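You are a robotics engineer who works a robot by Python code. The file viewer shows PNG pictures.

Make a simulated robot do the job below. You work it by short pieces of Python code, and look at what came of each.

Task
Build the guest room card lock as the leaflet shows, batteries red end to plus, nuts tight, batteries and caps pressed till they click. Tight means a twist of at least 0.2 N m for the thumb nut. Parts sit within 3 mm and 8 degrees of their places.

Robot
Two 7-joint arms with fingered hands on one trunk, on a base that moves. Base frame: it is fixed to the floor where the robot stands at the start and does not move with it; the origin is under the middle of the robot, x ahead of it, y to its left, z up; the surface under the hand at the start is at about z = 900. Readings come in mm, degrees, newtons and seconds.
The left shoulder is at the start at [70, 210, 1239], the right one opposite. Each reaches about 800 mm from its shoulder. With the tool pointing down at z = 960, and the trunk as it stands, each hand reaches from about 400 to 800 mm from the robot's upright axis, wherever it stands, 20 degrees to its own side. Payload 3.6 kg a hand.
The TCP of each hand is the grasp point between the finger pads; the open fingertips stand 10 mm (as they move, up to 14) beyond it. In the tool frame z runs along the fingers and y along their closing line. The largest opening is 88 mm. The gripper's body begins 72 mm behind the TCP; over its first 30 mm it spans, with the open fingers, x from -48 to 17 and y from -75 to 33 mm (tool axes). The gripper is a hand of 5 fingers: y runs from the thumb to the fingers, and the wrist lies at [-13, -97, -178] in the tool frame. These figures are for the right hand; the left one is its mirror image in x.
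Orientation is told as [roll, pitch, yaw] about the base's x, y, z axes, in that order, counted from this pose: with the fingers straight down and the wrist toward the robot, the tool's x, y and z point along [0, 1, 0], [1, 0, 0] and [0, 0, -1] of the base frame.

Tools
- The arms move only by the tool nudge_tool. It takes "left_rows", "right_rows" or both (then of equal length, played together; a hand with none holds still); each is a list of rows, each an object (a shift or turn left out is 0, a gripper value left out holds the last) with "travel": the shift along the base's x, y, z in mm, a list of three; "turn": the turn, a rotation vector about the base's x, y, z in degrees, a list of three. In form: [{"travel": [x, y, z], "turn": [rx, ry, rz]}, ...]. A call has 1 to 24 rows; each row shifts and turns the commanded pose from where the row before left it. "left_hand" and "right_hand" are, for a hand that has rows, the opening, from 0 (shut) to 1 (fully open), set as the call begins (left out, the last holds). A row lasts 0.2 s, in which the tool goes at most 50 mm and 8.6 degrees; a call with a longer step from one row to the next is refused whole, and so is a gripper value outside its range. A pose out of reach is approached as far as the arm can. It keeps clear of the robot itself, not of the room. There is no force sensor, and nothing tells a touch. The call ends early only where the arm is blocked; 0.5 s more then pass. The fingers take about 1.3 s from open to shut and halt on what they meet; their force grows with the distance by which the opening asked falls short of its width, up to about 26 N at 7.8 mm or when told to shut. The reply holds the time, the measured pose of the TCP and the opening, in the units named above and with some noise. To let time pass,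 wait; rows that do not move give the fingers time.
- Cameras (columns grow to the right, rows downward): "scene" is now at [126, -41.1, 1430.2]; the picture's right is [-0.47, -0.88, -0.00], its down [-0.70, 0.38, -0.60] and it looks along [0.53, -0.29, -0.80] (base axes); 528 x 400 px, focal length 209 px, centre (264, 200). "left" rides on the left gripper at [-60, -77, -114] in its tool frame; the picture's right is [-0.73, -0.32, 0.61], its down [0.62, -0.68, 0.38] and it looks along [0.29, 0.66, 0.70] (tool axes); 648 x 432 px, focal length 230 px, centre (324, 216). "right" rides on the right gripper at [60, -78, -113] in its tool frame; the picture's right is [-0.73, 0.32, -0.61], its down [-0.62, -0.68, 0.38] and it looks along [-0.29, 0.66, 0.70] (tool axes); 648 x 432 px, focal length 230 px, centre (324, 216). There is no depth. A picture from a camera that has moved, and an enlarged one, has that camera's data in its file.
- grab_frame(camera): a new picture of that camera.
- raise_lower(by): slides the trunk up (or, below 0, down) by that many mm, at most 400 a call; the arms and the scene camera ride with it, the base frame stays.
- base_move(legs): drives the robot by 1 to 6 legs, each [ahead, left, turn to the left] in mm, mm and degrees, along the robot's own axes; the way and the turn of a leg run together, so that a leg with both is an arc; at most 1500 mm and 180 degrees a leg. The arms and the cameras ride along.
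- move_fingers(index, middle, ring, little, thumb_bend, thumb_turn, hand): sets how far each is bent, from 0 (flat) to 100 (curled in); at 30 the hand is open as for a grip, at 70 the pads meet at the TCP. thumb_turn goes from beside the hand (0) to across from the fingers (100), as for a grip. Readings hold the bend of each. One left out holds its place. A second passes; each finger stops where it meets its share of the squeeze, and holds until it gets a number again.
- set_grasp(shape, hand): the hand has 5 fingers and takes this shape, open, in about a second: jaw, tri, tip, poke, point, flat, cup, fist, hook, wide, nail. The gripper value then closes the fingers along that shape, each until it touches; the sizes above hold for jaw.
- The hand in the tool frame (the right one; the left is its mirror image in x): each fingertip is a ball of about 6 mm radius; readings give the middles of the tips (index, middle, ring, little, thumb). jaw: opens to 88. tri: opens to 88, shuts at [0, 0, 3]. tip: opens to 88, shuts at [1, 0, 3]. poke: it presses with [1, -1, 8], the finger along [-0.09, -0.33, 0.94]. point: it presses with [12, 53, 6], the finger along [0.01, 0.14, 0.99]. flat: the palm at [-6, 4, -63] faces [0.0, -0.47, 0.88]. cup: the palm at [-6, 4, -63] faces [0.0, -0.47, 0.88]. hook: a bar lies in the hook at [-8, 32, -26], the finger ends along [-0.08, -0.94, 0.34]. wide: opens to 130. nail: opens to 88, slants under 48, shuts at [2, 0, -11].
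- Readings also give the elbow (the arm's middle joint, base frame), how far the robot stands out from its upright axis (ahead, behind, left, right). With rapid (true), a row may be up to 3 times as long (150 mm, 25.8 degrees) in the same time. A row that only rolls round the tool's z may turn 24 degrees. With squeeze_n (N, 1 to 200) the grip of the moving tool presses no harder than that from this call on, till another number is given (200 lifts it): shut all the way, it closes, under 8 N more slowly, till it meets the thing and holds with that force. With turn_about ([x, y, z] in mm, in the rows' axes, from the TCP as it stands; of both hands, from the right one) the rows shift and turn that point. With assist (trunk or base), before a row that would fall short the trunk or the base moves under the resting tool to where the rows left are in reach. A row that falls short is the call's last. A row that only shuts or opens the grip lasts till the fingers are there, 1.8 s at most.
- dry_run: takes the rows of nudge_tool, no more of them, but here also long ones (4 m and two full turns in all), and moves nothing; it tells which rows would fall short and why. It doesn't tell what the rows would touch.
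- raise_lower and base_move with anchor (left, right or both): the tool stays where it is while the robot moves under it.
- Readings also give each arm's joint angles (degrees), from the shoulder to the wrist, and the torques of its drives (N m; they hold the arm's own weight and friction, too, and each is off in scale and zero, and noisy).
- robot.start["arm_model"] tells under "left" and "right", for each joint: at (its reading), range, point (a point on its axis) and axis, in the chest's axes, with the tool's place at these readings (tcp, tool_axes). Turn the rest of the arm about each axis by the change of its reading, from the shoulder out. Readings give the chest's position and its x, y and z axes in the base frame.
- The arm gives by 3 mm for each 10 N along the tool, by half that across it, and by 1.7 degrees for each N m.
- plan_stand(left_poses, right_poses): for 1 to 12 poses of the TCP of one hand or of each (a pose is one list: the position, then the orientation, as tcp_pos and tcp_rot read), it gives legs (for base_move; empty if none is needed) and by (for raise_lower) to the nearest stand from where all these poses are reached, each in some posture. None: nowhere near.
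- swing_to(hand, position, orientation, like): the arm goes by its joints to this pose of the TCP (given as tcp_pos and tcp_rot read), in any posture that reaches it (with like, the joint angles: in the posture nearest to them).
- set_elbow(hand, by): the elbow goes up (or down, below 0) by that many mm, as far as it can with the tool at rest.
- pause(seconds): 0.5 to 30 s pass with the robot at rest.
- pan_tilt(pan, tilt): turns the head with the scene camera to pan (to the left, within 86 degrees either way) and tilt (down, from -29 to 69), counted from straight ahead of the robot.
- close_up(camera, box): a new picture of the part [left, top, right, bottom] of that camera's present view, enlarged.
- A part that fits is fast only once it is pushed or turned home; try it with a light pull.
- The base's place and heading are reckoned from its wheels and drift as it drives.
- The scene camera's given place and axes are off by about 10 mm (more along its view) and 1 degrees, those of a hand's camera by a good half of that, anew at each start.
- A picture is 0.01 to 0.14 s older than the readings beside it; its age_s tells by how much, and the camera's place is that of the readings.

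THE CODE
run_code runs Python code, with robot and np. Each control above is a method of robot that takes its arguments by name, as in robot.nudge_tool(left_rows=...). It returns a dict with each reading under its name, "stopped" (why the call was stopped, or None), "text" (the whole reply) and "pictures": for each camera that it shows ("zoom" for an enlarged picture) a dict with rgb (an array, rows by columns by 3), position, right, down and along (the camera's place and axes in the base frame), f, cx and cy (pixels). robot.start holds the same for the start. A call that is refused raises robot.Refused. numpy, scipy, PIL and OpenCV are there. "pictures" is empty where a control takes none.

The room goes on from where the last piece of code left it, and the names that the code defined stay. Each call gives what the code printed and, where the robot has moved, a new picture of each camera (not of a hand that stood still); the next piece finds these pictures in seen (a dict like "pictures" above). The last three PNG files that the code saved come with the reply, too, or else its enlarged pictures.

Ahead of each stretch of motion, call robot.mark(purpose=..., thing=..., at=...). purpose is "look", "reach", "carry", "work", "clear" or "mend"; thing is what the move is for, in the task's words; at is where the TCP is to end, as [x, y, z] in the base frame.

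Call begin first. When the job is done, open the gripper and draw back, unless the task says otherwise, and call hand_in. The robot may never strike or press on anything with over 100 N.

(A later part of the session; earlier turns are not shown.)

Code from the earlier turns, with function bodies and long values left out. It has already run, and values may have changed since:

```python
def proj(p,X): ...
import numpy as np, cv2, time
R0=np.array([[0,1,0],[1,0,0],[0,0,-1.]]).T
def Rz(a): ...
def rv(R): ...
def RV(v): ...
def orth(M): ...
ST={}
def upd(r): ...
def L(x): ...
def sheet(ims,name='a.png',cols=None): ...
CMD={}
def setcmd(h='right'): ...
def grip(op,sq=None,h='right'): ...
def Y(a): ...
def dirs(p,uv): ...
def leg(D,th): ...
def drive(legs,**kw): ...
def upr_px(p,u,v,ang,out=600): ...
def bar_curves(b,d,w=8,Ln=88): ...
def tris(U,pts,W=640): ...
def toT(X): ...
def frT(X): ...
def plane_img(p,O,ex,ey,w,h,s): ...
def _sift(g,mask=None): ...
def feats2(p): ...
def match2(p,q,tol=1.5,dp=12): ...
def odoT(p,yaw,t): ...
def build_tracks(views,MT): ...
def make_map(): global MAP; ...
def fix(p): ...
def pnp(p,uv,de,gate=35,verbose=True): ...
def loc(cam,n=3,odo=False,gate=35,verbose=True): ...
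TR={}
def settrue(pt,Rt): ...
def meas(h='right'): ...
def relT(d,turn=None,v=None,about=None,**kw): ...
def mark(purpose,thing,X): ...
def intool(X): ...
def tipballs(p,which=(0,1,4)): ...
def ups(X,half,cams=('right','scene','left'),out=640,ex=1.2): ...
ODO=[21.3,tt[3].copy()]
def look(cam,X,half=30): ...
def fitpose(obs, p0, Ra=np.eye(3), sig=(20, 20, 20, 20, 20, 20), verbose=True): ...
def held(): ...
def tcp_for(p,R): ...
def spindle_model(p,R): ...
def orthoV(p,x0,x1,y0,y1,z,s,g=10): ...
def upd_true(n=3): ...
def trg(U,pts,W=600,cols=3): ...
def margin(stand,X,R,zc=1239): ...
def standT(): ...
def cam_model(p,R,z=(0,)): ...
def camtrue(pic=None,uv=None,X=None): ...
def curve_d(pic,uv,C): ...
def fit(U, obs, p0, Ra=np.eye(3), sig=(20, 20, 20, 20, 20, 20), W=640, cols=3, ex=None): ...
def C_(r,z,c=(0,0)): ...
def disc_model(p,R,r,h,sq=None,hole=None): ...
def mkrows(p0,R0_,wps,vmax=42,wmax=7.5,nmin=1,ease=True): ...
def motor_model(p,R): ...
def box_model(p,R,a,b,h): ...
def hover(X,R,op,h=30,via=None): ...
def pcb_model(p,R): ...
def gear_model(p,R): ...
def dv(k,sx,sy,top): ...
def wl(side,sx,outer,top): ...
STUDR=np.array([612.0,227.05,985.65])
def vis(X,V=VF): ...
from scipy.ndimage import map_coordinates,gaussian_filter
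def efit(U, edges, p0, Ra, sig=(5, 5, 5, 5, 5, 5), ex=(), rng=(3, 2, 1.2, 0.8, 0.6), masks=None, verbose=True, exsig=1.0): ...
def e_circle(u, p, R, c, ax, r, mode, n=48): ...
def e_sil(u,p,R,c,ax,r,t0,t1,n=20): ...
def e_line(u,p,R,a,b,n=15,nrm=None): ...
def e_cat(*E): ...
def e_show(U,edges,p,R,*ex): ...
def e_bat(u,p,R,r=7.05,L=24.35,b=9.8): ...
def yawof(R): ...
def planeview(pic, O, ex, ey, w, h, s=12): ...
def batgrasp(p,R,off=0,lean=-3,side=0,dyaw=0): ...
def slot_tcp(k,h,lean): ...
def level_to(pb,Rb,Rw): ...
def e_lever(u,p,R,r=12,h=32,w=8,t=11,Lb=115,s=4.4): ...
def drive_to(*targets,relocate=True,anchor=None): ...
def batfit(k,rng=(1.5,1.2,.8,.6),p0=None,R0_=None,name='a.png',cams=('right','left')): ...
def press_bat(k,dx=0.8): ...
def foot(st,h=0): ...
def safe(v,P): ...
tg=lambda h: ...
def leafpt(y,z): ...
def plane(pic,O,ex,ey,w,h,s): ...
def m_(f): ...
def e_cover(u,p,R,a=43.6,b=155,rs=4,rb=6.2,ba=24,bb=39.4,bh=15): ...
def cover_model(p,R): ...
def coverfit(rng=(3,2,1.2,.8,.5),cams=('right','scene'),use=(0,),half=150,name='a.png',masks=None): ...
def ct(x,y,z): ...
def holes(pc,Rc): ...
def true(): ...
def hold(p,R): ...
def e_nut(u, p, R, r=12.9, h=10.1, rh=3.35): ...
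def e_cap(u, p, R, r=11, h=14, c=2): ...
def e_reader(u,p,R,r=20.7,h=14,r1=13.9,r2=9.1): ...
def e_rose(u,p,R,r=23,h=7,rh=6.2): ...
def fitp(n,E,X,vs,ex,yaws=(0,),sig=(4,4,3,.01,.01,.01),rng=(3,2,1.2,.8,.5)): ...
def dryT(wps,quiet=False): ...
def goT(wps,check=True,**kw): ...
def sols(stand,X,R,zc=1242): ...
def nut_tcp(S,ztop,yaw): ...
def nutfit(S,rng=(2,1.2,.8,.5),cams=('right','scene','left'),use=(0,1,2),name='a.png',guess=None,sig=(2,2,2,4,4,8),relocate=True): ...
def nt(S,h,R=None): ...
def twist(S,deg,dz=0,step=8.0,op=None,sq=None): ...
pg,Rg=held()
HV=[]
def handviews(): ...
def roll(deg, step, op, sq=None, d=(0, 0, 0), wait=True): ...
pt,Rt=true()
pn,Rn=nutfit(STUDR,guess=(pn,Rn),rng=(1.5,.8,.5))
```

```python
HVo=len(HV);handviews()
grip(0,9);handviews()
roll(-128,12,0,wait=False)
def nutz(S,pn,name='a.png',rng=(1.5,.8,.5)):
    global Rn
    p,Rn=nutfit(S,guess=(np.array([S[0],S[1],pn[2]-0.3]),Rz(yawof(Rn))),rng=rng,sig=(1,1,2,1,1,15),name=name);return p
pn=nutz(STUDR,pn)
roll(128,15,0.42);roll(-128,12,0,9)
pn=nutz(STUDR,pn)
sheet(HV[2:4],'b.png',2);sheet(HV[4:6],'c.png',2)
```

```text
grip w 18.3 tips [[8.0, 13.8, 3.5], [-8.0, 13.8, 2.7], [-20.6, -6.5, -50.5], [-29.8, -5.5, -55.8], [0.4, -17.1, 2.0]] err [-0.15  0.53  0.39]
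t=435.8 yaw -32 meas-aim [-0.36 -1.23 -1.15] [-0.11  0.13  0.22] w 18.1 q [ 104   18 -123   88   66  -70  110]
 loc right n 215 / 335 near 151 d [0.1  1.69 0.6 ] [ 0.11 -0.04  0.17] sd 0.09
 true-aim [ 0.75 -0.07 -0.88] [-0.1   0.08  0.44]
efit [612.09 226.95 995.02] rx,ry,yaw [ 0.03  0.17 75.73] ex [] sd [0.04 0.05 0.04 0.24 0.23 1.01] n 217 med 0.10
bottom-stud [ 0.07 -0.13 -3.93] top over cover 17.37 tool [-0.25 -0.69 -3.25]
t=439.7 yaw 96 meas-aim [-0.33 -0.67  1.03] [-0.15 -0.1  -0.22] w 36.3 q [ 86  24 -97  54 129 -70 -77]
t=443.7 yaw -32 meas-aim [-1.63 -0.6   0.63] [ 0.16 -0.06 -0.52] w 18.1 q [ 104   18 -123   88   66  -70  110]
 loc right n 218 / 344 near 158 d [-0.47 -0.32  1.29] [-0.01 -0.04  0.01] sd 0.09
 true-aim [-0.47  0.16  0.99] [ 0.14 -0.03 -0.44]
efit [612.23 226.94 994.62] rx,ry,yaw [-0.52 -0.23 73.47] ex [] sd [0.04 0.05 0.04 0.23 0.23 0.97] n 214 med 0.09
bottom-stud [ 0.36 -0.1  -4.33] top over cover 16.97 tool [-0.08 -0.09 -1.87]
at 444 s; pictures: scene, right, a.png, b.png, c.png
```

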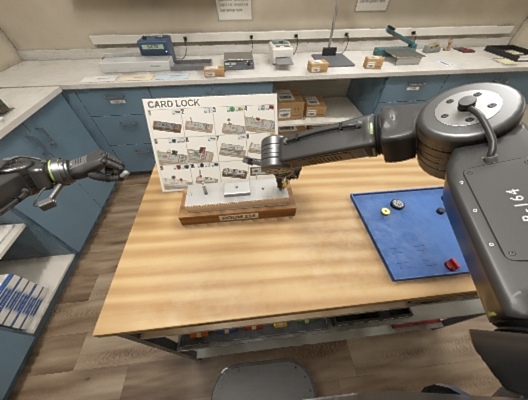

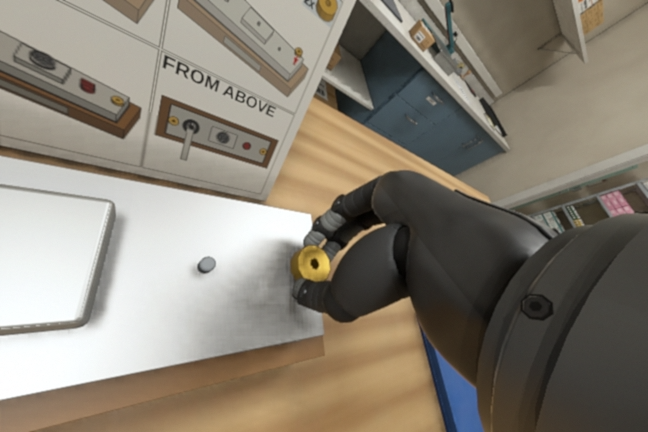

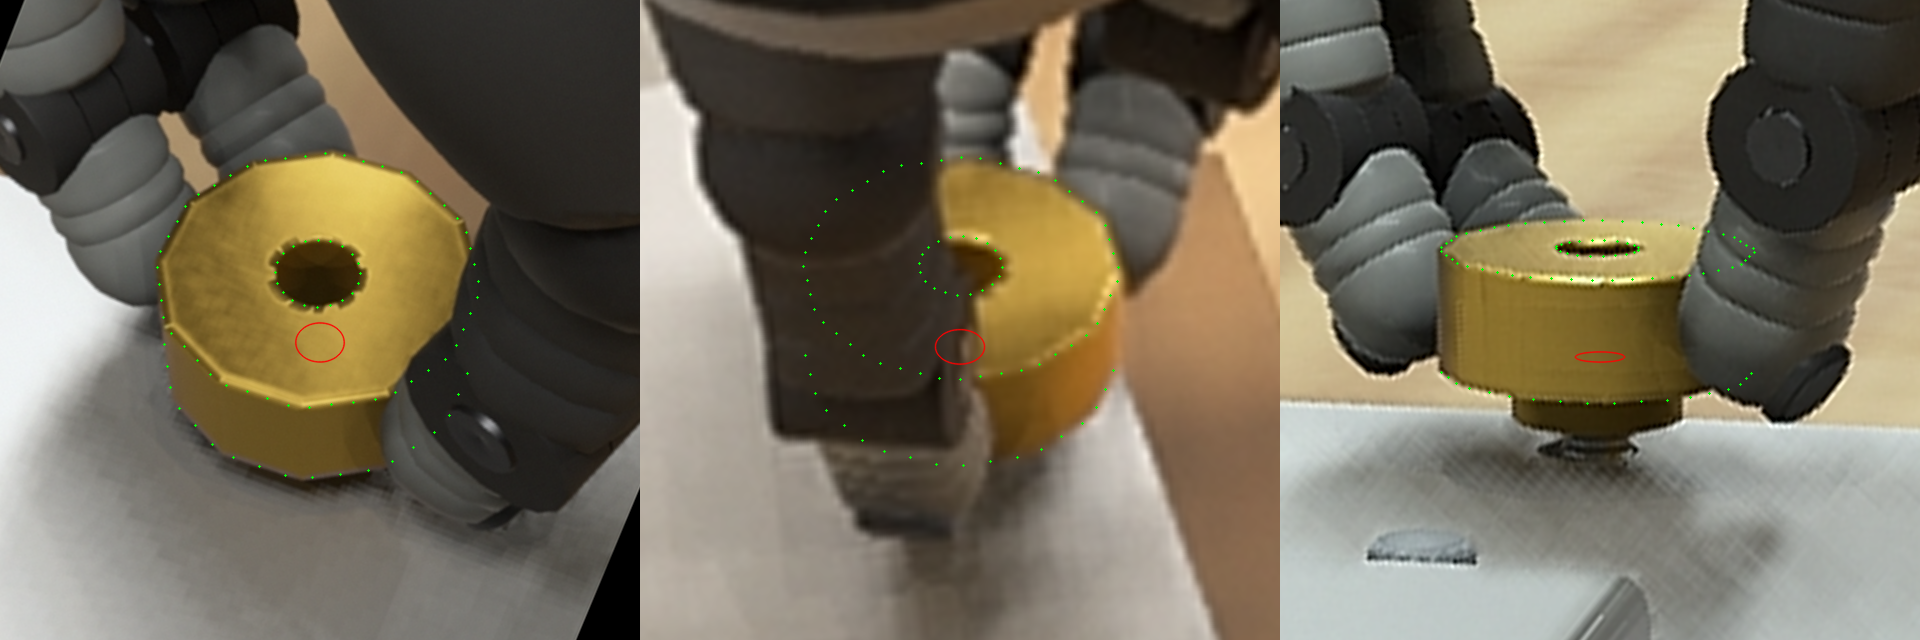

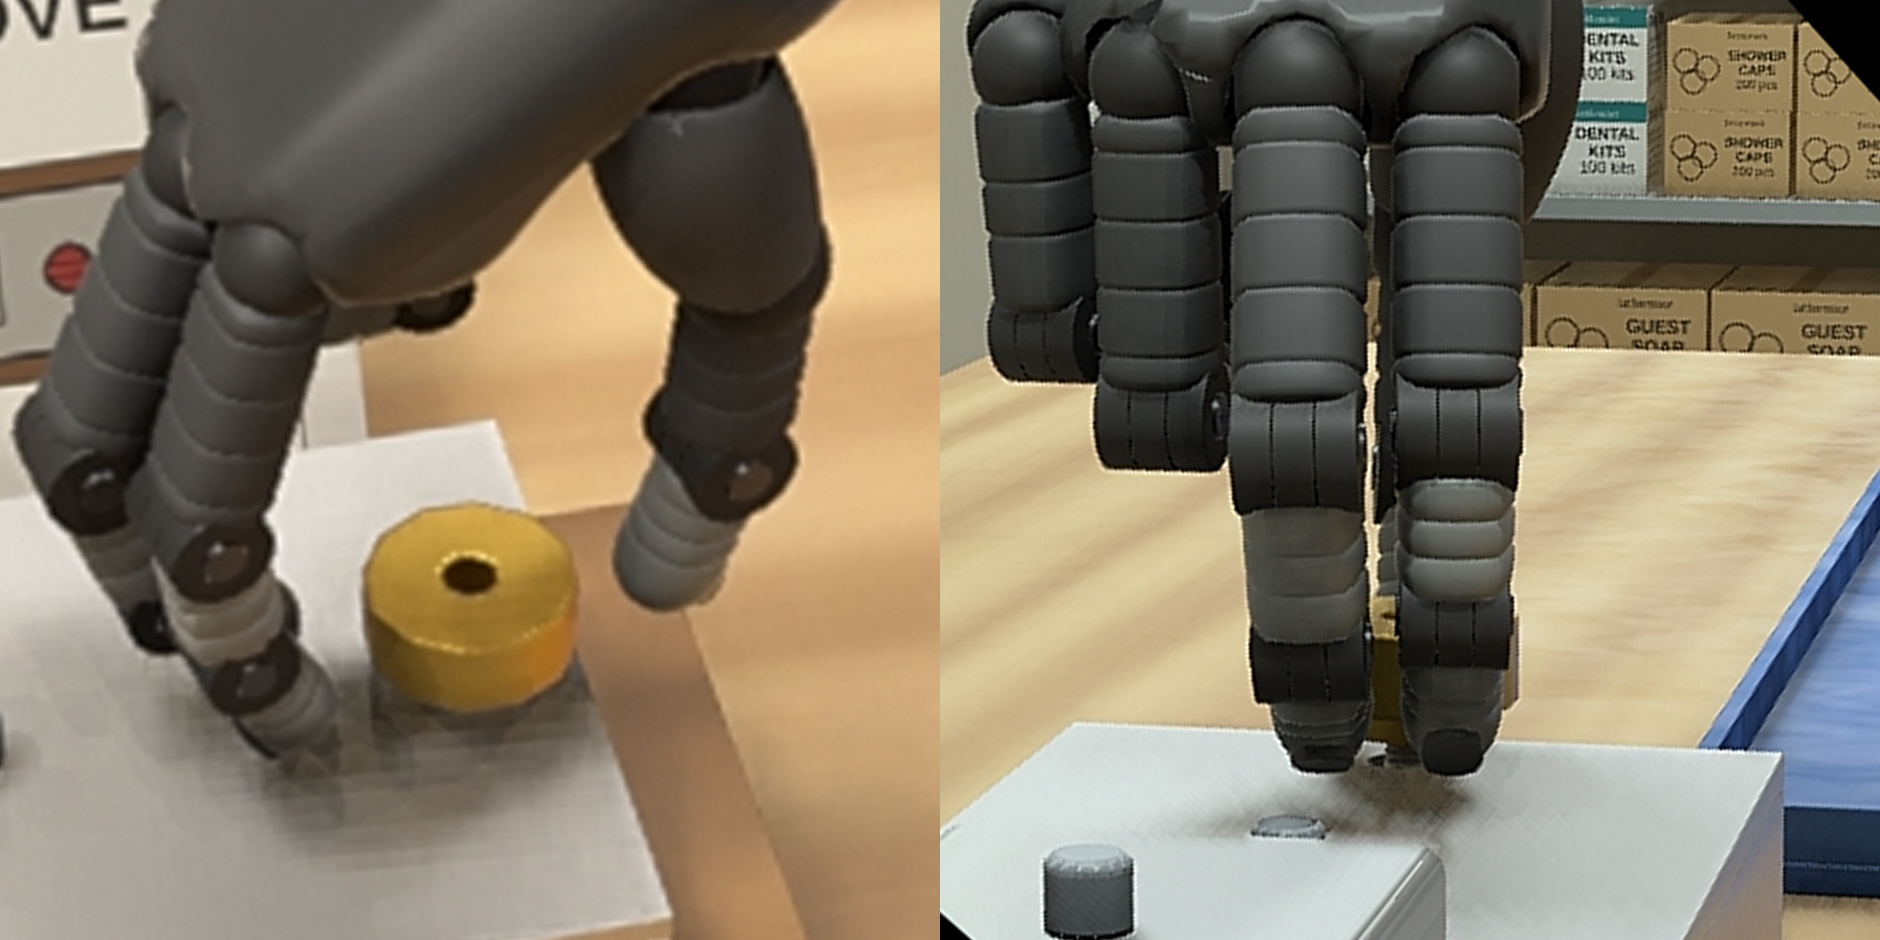

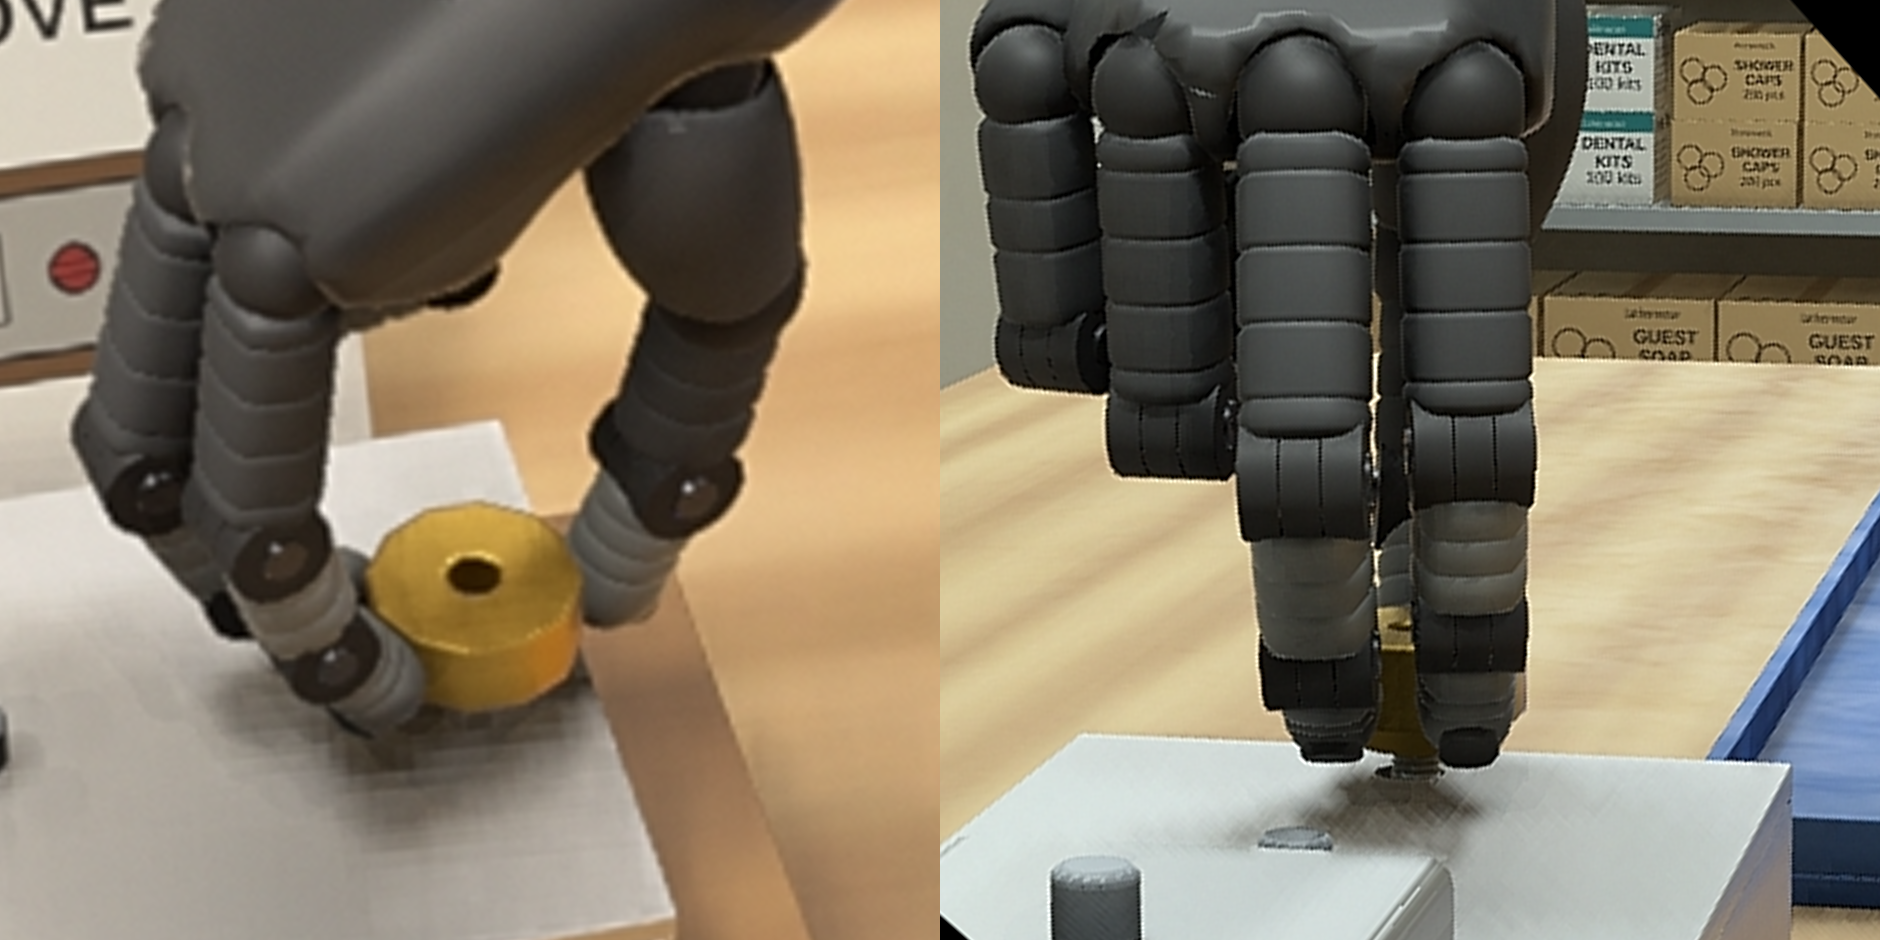

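```python
def cycle(S,pn,back,fwd,sq=9,name='a.png',sb=20,sf=16,op=0.41):
    pt,Rt=true();d=np.r_[(S-pt)[:2]*0.6,np.clip(pn[2]-1.7-pt[2],-1,0.5)*0.7]
    roll(back,sb,op,d=d if np.linalg.norm(d)>.35 else (0,0,0));roll(-fwd,sf,0,sq)
    return nutz(S,pn,name)
pt,Rt=true();print(dryT([(pt,Y(35)),(pt,Y(102)),(pt,Y(35)),(pt,Y(-38))]))
pn=cycle(STUDR,pn,134,140)
for i in range(2): pn=cycle(STUDR,pn,140,140)
```

```text
every row is in reach
True
t=447.0 yaw 102 meas-aim [ 0.7   0.   -1.75] [ 0.22 -0.1  -0.08] w 36.0 q [ 85  22 -95  48 128 -75 -84]
t=450.6 yaw -38 meas-aim [-1.19 -0.66 -0.75] [-0.08  0.2  -0.08] w 18.6 q [ 103   17 -122   86   68  -74  114]
 loc right n 206 / 318 near 152 d [-1.   -0.6  -0.05] [ 0.1  -0.07  0.05] sd 0.1
 true-aim [-0.1  -0.03 -0.21] [-0.05  0.13 -0.  ]
efit [612.15 226.84 994.25] rx,ry,yaw [-0.62 -0.2  65.82] ex [] sd [0.04 0.05 0.04 0.23 0.22 0.95] n 225 med 0.09
bottom-stud [ 0.3  -0.23 -4.7 ] top over cover 16.60 tool [-0.14 -0.02 -1.7 ]
t=454.1 yaw 102 meas-aim [-1.16 -0.45 -0.85] [ 0.16  0.01 -0.18] w 35.4 q [ 85  22 -96  49 129 -74 -83]
t=457.3 yaw -38 meas-aim [-1.41 -2.13 -1.05] [0.05 0.01 0.12] w 18.7 q [ 104   16 -124   86   69  -73  115]
 loc right n 194 / 300 near 138 d [-0.26  0.9   0.36] [-0.   -0.03  0.29] sd 0.1
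 true-aim [-0.38 -0.64 -0.62] [ 0.02 -0.03  0.41]
efit [612.3  226.85 993.87] rx,ry,yaw [-0.48 -0.05 69.83] ex [] sd [0.04 0.05 0.04 0.23 0.23 1.02] n 231 med 0.11
bottom-stud [ 0.4  -0.23 -5.08] top over cover 16.22 tool [ 0.69 -0.   -1.94]
t=460.8 yaw 102 meas-aim [ 0.63 -0.26  0.4 ] [ 0.06 -0.05 -0.59] w 35.9 q [ 85  22 -95  49 128 -74 -83]
t=464.4 yaw -38 meas-aim [-0.03 -0.18  0.1 ] [ 0.11 -0.03 -0.29] w 19.5 q [ 104   16 -123   86   68  -74  114]
 loc right n 197 / 320 near 143 d [0.37 0.4  0.67] [ 0.1  -0.08  0.05] sd 0.1
 true-aim [0.54 0.13 0.46] [ 0.06 -0.02 -0.1 ]
efit [612.18 226.87 993.46] rx,ry,yaw [-0.31 -0.08 67.54] ex [] sd [0.04 0.05 0.04 0.23 0.22 0.99] n 225 med 0.11
bottom-stud [ 0.25 -0.19 -5.49] top over cover 15.81 tool [-0.2  -0.25 -0.9 ]
at 464 s; pictures: scene, right, a.png
```

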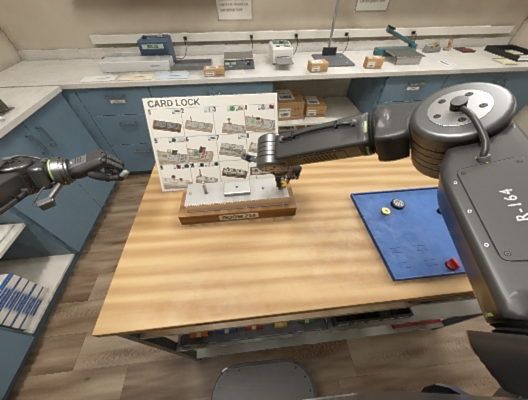

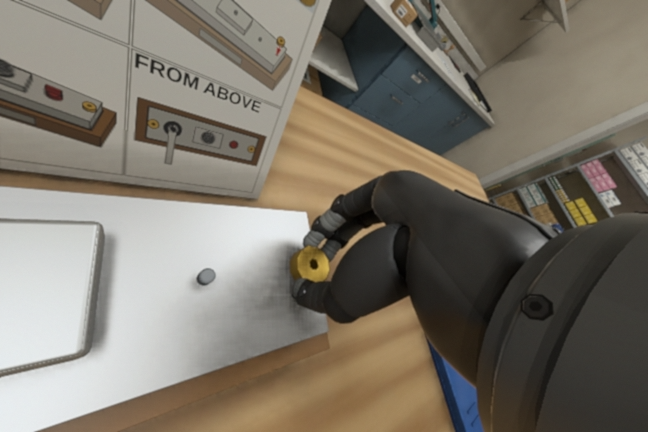

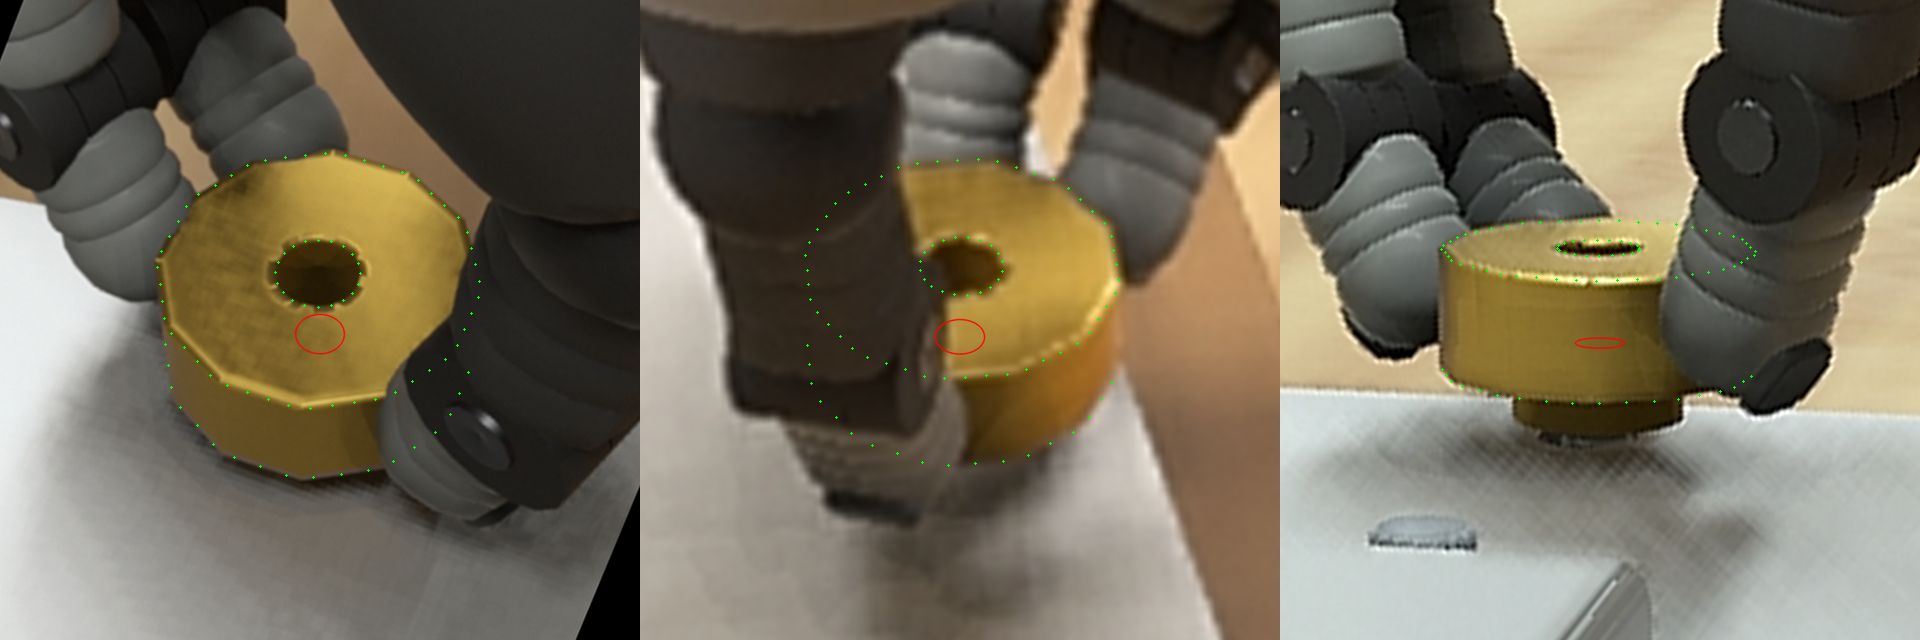

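```python
for i in range(4):
    z0=pn[2];pn=cycle(STUDR,pn,140,140);print('   sank %.2f'%(z0-pn[2]),ST['right_fingertips'])
    if z0-pn[2]<0.25 or pn[2]-977.65<14.25: break
```

```text
t=468.1 yaw 102 meas-aim [-0.46 -0.79  0.1 ] [-0.   -0.12 -0.59] w 35.3 q [ 86  22 -96  49 129 -74 -83]
t=471.7 yaw -38 meas-aim [-1.57 -0.97 -1.6 ] [-0.35  0.3  -0.49] w 18.5 q [ 104   16 -123   86   69  -74  114]
 loc right n 189 / 307 near 140 d [-0.42 -0.41 -0.12] [ 0.01 -0.05  0.06] sd 0.1
 true-aim [-0.05  0.6  -0.36] [-0.3   0.3  -0.42]
efit [612.22 226.87 993.12] rx,ry,yaw [-0.88 -0.2  76.56] ex [] sd [0.04 0.05 0.04 0.23 0.23 0.99] n 224 med 0.09
bottom-stud [ 0.43 -0.18 -5.83] top over cover 15.47 tool [-0.51  0.5  -1.49]
   sank 0.34 [[7.9, 15.1, 3.0], [-8.2, 14.9, 2.5], [-21.6, -4.2, -54.8], [-31.2, -5.2, -59.7], [-0.3, -16.9, 2.4]]
t=475.4 yaw 102 meas-aim [-1.3  -1.31 -0.68] [-0.02  0.21  0.02] w 35.7 q [ 85  22 -95  49 128 -75 -83]
t=478.9 yaw -38 meas-aim [ 0.34 -1.16 -0.98] [ 0.1   0.01 -0.07] w 17.7 q [ 104   16 -124   86   70  -73  114]
 loc right n 196 / 305 near 146 d [-0.52  0.12  0.76] [ 0.11 -0.12  0.27] sd 0.1
 true-aim [ 0.51 -0.24  0.23] [ 0.13 -0.04  0.17]
efit [612.12 226.91 992.77] rx,ry,yaw [-0.65 -0.26 68.94] ex [] sd [0.04 0.05 0.04 0.23 0.22 0.96] n 231 med 0.11
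bottom-stud [ 0.28 -0.14 -6.18] top over cover 15.12 tool [-0.38 -0.28 -1.05]
   sank 0.35 [[7.4, 13.9, 3.8], [-7.3, 13.6, 3.2], [-20.3, -2.8, -54.5], [-30.1, -5.0, -59.0], [-0.1, -16.8, 2.4]]
t=482.6 yaw 102 meas-aim [-1.04 -0.2  -0.06] [ 0.16  0.12 -0.34] w 35.8 q [ 85  22 -96  50 129 -74 -83]
t=486.2 yaw -38 meas-aim [-0.26  0.29 -1.36] [-0.16 -0.11 -0.14] w 19.1 q [ 103   16 -123   86   68  -74  114]
 loc right n 196 / 310 near 145 d [-0.19 -0.48 -0.3 ] [ 0.18 -0.02  0.23] sd 0.1
 true-aim [ 0.33  0.12 -0.23] [-0.03 -0.07  0.06]
efit [612.19 226.84 992.37] rx,ry,yaw [-0.86 -0.46 74.59] ex [] sd [0.04 0.05 0.04 0.22 0.23 0.97] n 230 med 0.10
bottom-stud [ 0.41 -0.16 -6.58] top over cover 14.72 tool [-0.47 -0.1  -1.33]
   sank 0.40 [[8.2, 14.2, 3.4], [-7.6, 14.9, 3.4], [-21.2, -4.6, -54.5], [-30.7, -4.8, -59.1], [-0.3, -17.2, 2.2]]
t=489.8 yaw 102 meas-aim [-2.04 -0.71  0.22] [-0.11  0.04 -0.41] w 37.0 q [ 85  22 -95  50 128 -74 -83]
t=493.3 yaw -38 meas-aim [-0.26  0.55  1.02] [-0.04  0.4  -0.41] w 20.1 q [ 104   16 -124   86   70  -73  114]
 loc right n 209 / 305 near 157 d [-0.68  0.43  0.77] [0.13 0.03 0.08] sd 0.09
 true-aim [-0.19  0.78  0.05] [ 0.07  0.37 -0.32]
efit [612.13 226.88 992.01] rx,ry,yaw [-0.6  -0.21 68.77] ex [] sd [0.04 0.05 0.04 0.23 0.23 0.99] n 234 med 0.10
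bottom-stud [ 0.28 -0.18 -6.94] top over cover 14.36 tool [-0.73  0.69 -1.19]
   sank 0.36 [[7.2, 15.7, 3.5], [-6.7, 16.0, 3.0], [-21.0, -4.2, -55.1], [-31.8, -5.0, -58.7], [-0.5, -17.0, 2.9]]
at 493 s; pictures: scene, a.png
```

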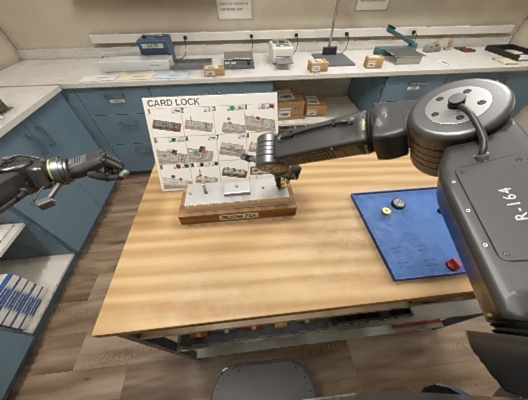

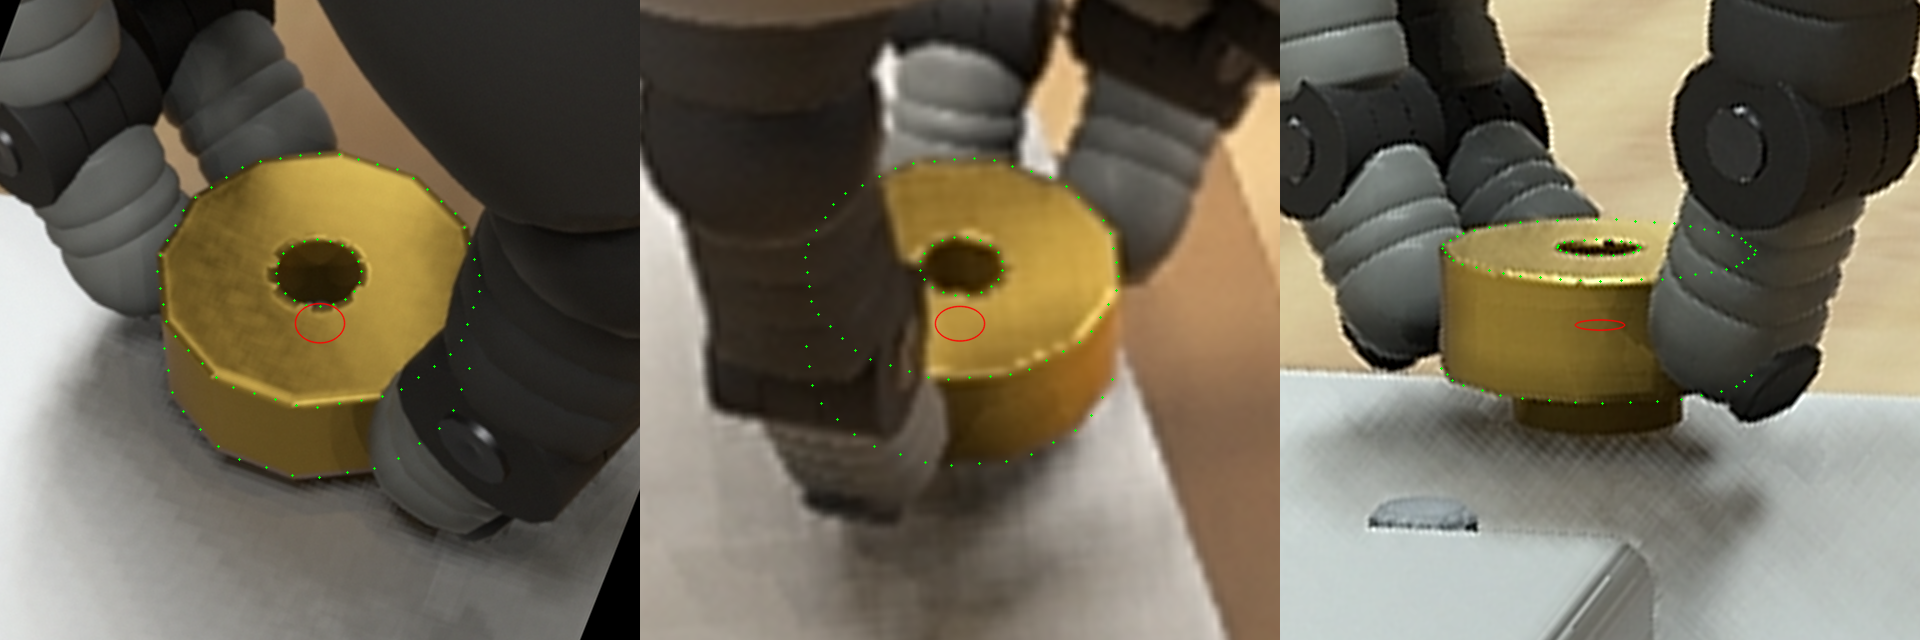

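```python
def nutang(S,z,prev,name=None):
    # yaw of the nut (mod 30) from the vertices of its top face, in the hand camera
    upd_true(2) if False else None
    keep=dict(TR);upd_true(2);pt,Rt=true();err=rv(Rt@(lambda: (TR.update(keep),true()[1])[1])().T)
    u=ups([S[0],S[1],z],20,cams=('right',),out=700)[0]
    im=gaussian_filter(u['rgb'].astype(float),(1.2,1.2,0));th=np.radians(np.arange(0,360,1.));rr=np.arange(11.3,13.9,.04)
    P=np.stack([S[0]+rr[None]*np.cos(th)[:,None],S[1]+rr[None]*np.sin(th)[:,None],np.full((360,len(rr)),z-.15)],-1);uv=proj(u,P.reshape(-1,3)).reshape(360,-1,2)
    v=np.stack([map_coordinates(im[...,c],[uv[...,1]-.5,uv[...,0]-.5],order=1) for c in range(3)],-1)
    yel=(v[...,0]+v[...,1])/2-v[...,2];g=np.linalg.norm(np.gradient(v,axis=1),axis=-1)
    r=rr[g.argmax(1)];ok=(yel[:,0]>25)&(g.max(1)>0.6)
    best=[]
    for a in np.arange(0,30,.25):
        m=12.8*np.cos(np.radians(15))/np.cos(np.radians((np.degrees(th)-a)%30-15));A=np.c_[np.ones(360),np.cos(th),np.sin(th),np.cos(2*th),np.sin(2*th)][ok];e=(r-m)[ok];w=np.ones(ok.sum())
        for _ in range(4):
            c=np.linalg.lstsq(A*w[:,None],e*w,rcond=None)[0];res=e-A@c;w=1/np.sqrt(1+(res/.1)**2)
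        best.append((np.log1p((res/.1)**2).mean(),a))
    a=min(best)[1];hy=yawof(Rt@R0.T)
    print('   nut %.1f  hand %.1f  rel %.1f  q %.2f/%.2f  twist err %.2f'%(a,hy,(a-hy)%30,min(best)[0],max(best)[0],err[2]),'tq',[ST[k] for k in ST if 'right' in k and 'torq' in k],ST['right_fingertips'][0],ST['right_fingertips'][1],ST['right_fingertips'][4])
    return u['rgb']
pt,Rt=true();roll(136,20,0.41,d=np.r_[(STUDR-pt)[:2]*0.6,-0.2])
ims=[nutang(STUDR,pn[2],0)]
roll(-60,12,0,20);ims.append(nutang(STUDR,pn[2]-.17,0))
roll(-20,8,0,wait=False);ims.append(nutang(STUDR,pn[2]-.22,0))
sheet([cv2.resize(i,(640,640)) for i in ims],'a.png',3)
```

```text
t=496.7 yaw 98 meas-aim [-1.27 -0.8  -2.03] [0.12 0.17 0.11] w 36.8 q [ 86  24 -96  54 128 -70 -78]
 loc right n 225 / 307 near 215 d [ 1.27 -0.52  0.15] [ 0.05  0.01 -0.13] sd 0.19
 true-aim [-0.91 -1.13  0.02] [ 0.23  0.13 -0.01]
   nut 4.2  hand 97.7  rel 26.6  q 1.22/2.02  twist err -0.01 tq [[21.32, -0.07, 3.45, -0.25, 0.41, -0.04, -0.02]] [7.0, 23.8, 3.4] [-6.8, 24.4, 3.0] [-0.2, -24.7, 2.1]
t=499.5 yaw 38 meas-aim [ 0.09  1.06 -0.33] [ 0.33 -0.03  0.22] w 14.9 q [ 103   33 -122   88   89  -30   20]
 loc right n 813 / 974 near 806 d [-0.53  0.2   0.76] [ 0.03 -0.03  0.13] sd 0.1
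 true-aim [-1.    0.78  0.3 ] [0.39 0.04 0.25]
   nut 5.0  hand 38.0  rel 27.0  q 1.58/2.41  twist err 0.25 tq [[21.6, 2.86, 3.56, -5.66, -0.93, -0.19, -0.11]] [7.1, 13.2, 3.5] [-7.5, 14.0, 2.4] [2.1, -15.7, 2.3]
t=500.7 yaw 18 meas-aim [ 0.37  1.47 -0.33] [ 0.52 -0.09  0.21] w 14.9 q [ 102   32 -121   93   65  -40   60]
 loc right n 649 / 803 near 589 d [-0.95 -1.28  0.97] [-0.03 -0.02  0.09] sd 0.06
 true-aim [-0.55  1.44  0.22] [ 0.48 -0.06  0.32]
   nut 16.5  hand 18.0  rel 28.5  q 1.58/2.33  twist err 0.32 tq [[20.66, 2.62, 3.43, -3.84, -0.76, -0.92, -0.1]] [7.5, 13.6, 2.6] [-8.0, 14.2, 3.5] [2.2, -16.2, 1.9]
at 501 s; pictures: scene, right, a.png
```

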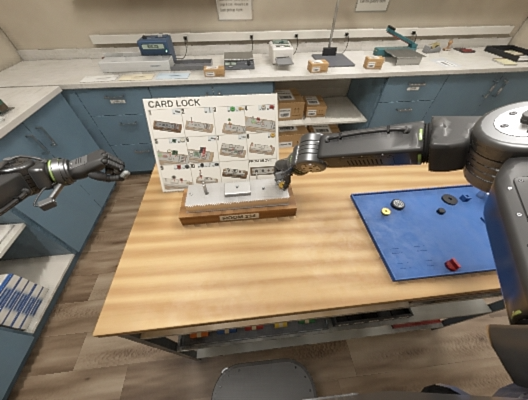

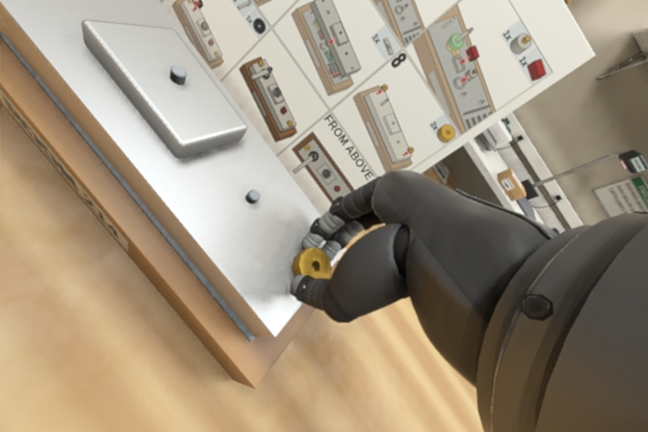

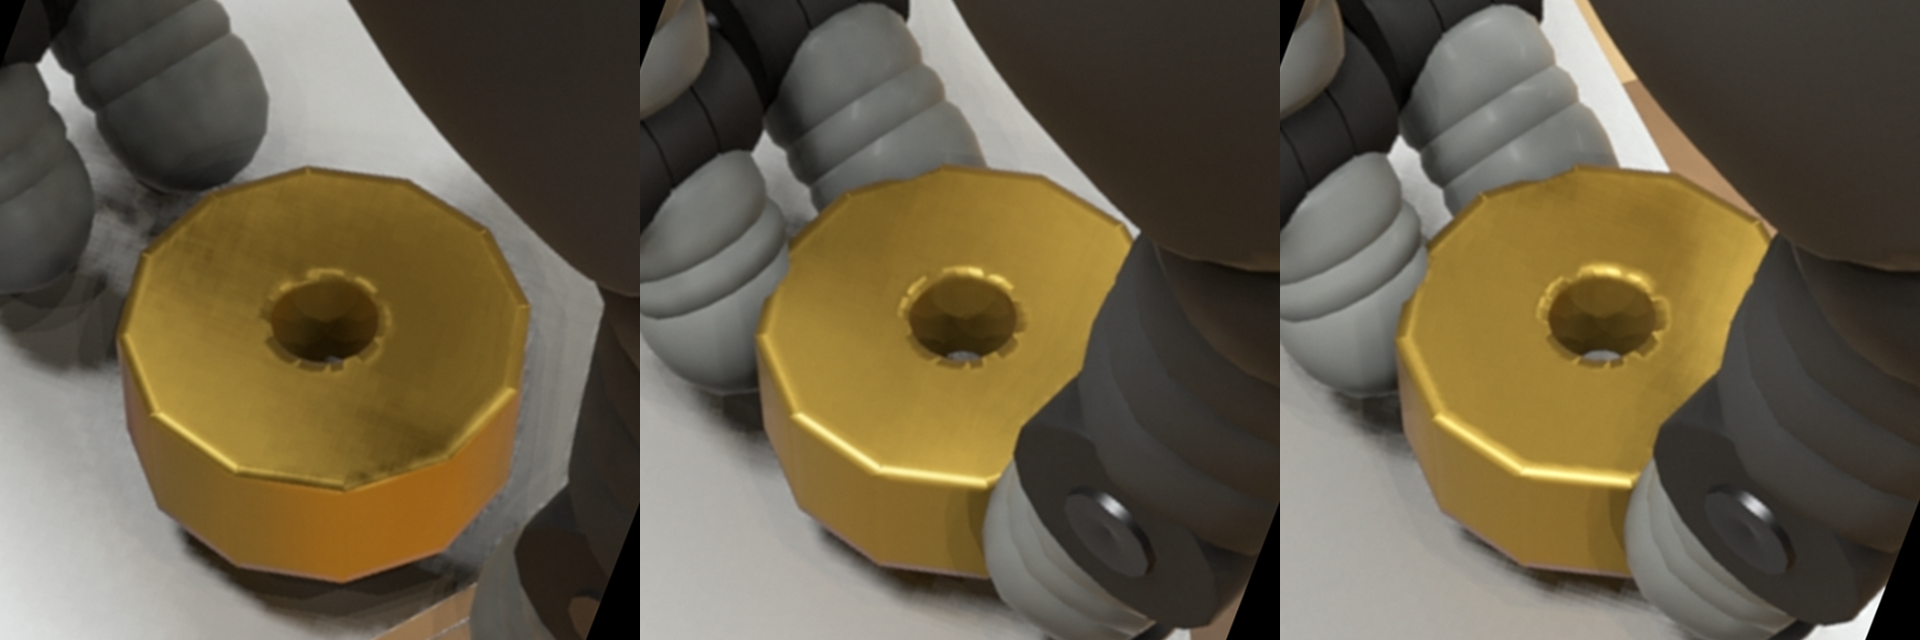

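```python
ims=[]
for i in range(3):
    roll(-17,8,0,wait=False);ims.append(nutang(STUDR,pn[2]-.25-.04*i,0))
sheet([cv2.resize(i,(640,640)) for i in ims],'b.png',3)
pn=nutz(STUDR,pn)
```

```text
t=502.0 yaw 1 meas-aim [0.05 1.78 0.17] [ 0.37 -0.27  0.02] w 15.0 q [ 103   29 -120   94   59  -52   82]
 loc right n 531 / 655 near 414 d [-0.25 -0.07  0.27] [-0.09 -0.03  0.05] sd 0.05
 true-aim [-0.13  1.9   0.31] [ 0.22 -0.33  0.05]
   nut 1.2  hand 0.8  rel 0.5  q 1.26/2.11  twist err 0.05 tq [[19.44, 5.17, 2.66, -3.63, -0.52, -1.83, -0.15]] [8.3, 12.7, 2.9] [-8.2, 15.2, 3.6] [-0.8, -15.8, 1.3]
t=503.2 yaw -16 meas-aim [-0.8   1.48 -0.63] [ 0.11 -0.15  0.12] w 15.0 q [ 101   25 -119   92   59  -64   96]
 loc right n 424 / 550 near 306 d [-0.96  0.81  0.11] [ 0.05 -0.01  0.11] sd 0.05
 true-aim [0.65 1.96 0.39] [ 0.17 -0.23  0.22]
   nut 15.0  hand -16.1  rel 1.1  q 1.11/1.84  twist err 0.22 tq [[19.09, 3.75, 2.77, -3.38, -0.34, -1.84, -0.13]] [8.3, 12.7, 2.9] [-8.2, 15.2, 3.6] [-0.8, -15.8, 1.3]
t=504.4 yaw -33 meas-aim [-0.57  1.14 -0.73] [ 0.25 -0.36  0.11] w 15.0 q [ 102   19 -120   88   65  -73  110]
 loc right n 218 / 318 near 177 d [-1.17  0.52  1.56] [ 0.01 -0.02  0.05] sd 0.11
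 true-aim [1.1  1.67 0.2 ] [ 0.14 -0.43  0.31]
   nut 27.8  hand -33.0  rel 0.7  q 1.30/2.19  twist err 0.31 tq [[18.42, 2.65, 1.98, -0.47, 0.72, -1.96, -0.19]] [8.3, 12.7, 2.9] [-8.2, 15.2, 3.6] [-0.8, -15.8, 1.3]
 loc right n 205 / 324 near 161 d [-1.17  0.46  1.48] [ 0.04 -0.04  0.06] sd 0.1
 true-aim [1.17 1.67 0.09] [ 0.17 -0.46  0.31]
efit [612.16 226.96 991.67] rx,ry,yaw [-0.4  -0.35 59.03] ex [] sd [0.04 0.05 0.04 0.23 0.23 1.02] n 218 med 0.09
bottom-stud [ 0.28 -0.07 -7.28] top over cover 14.02 tool [-2.31  0.28 -0.96]
at 504 s; pictures: scene, right, b.png, a.png
```

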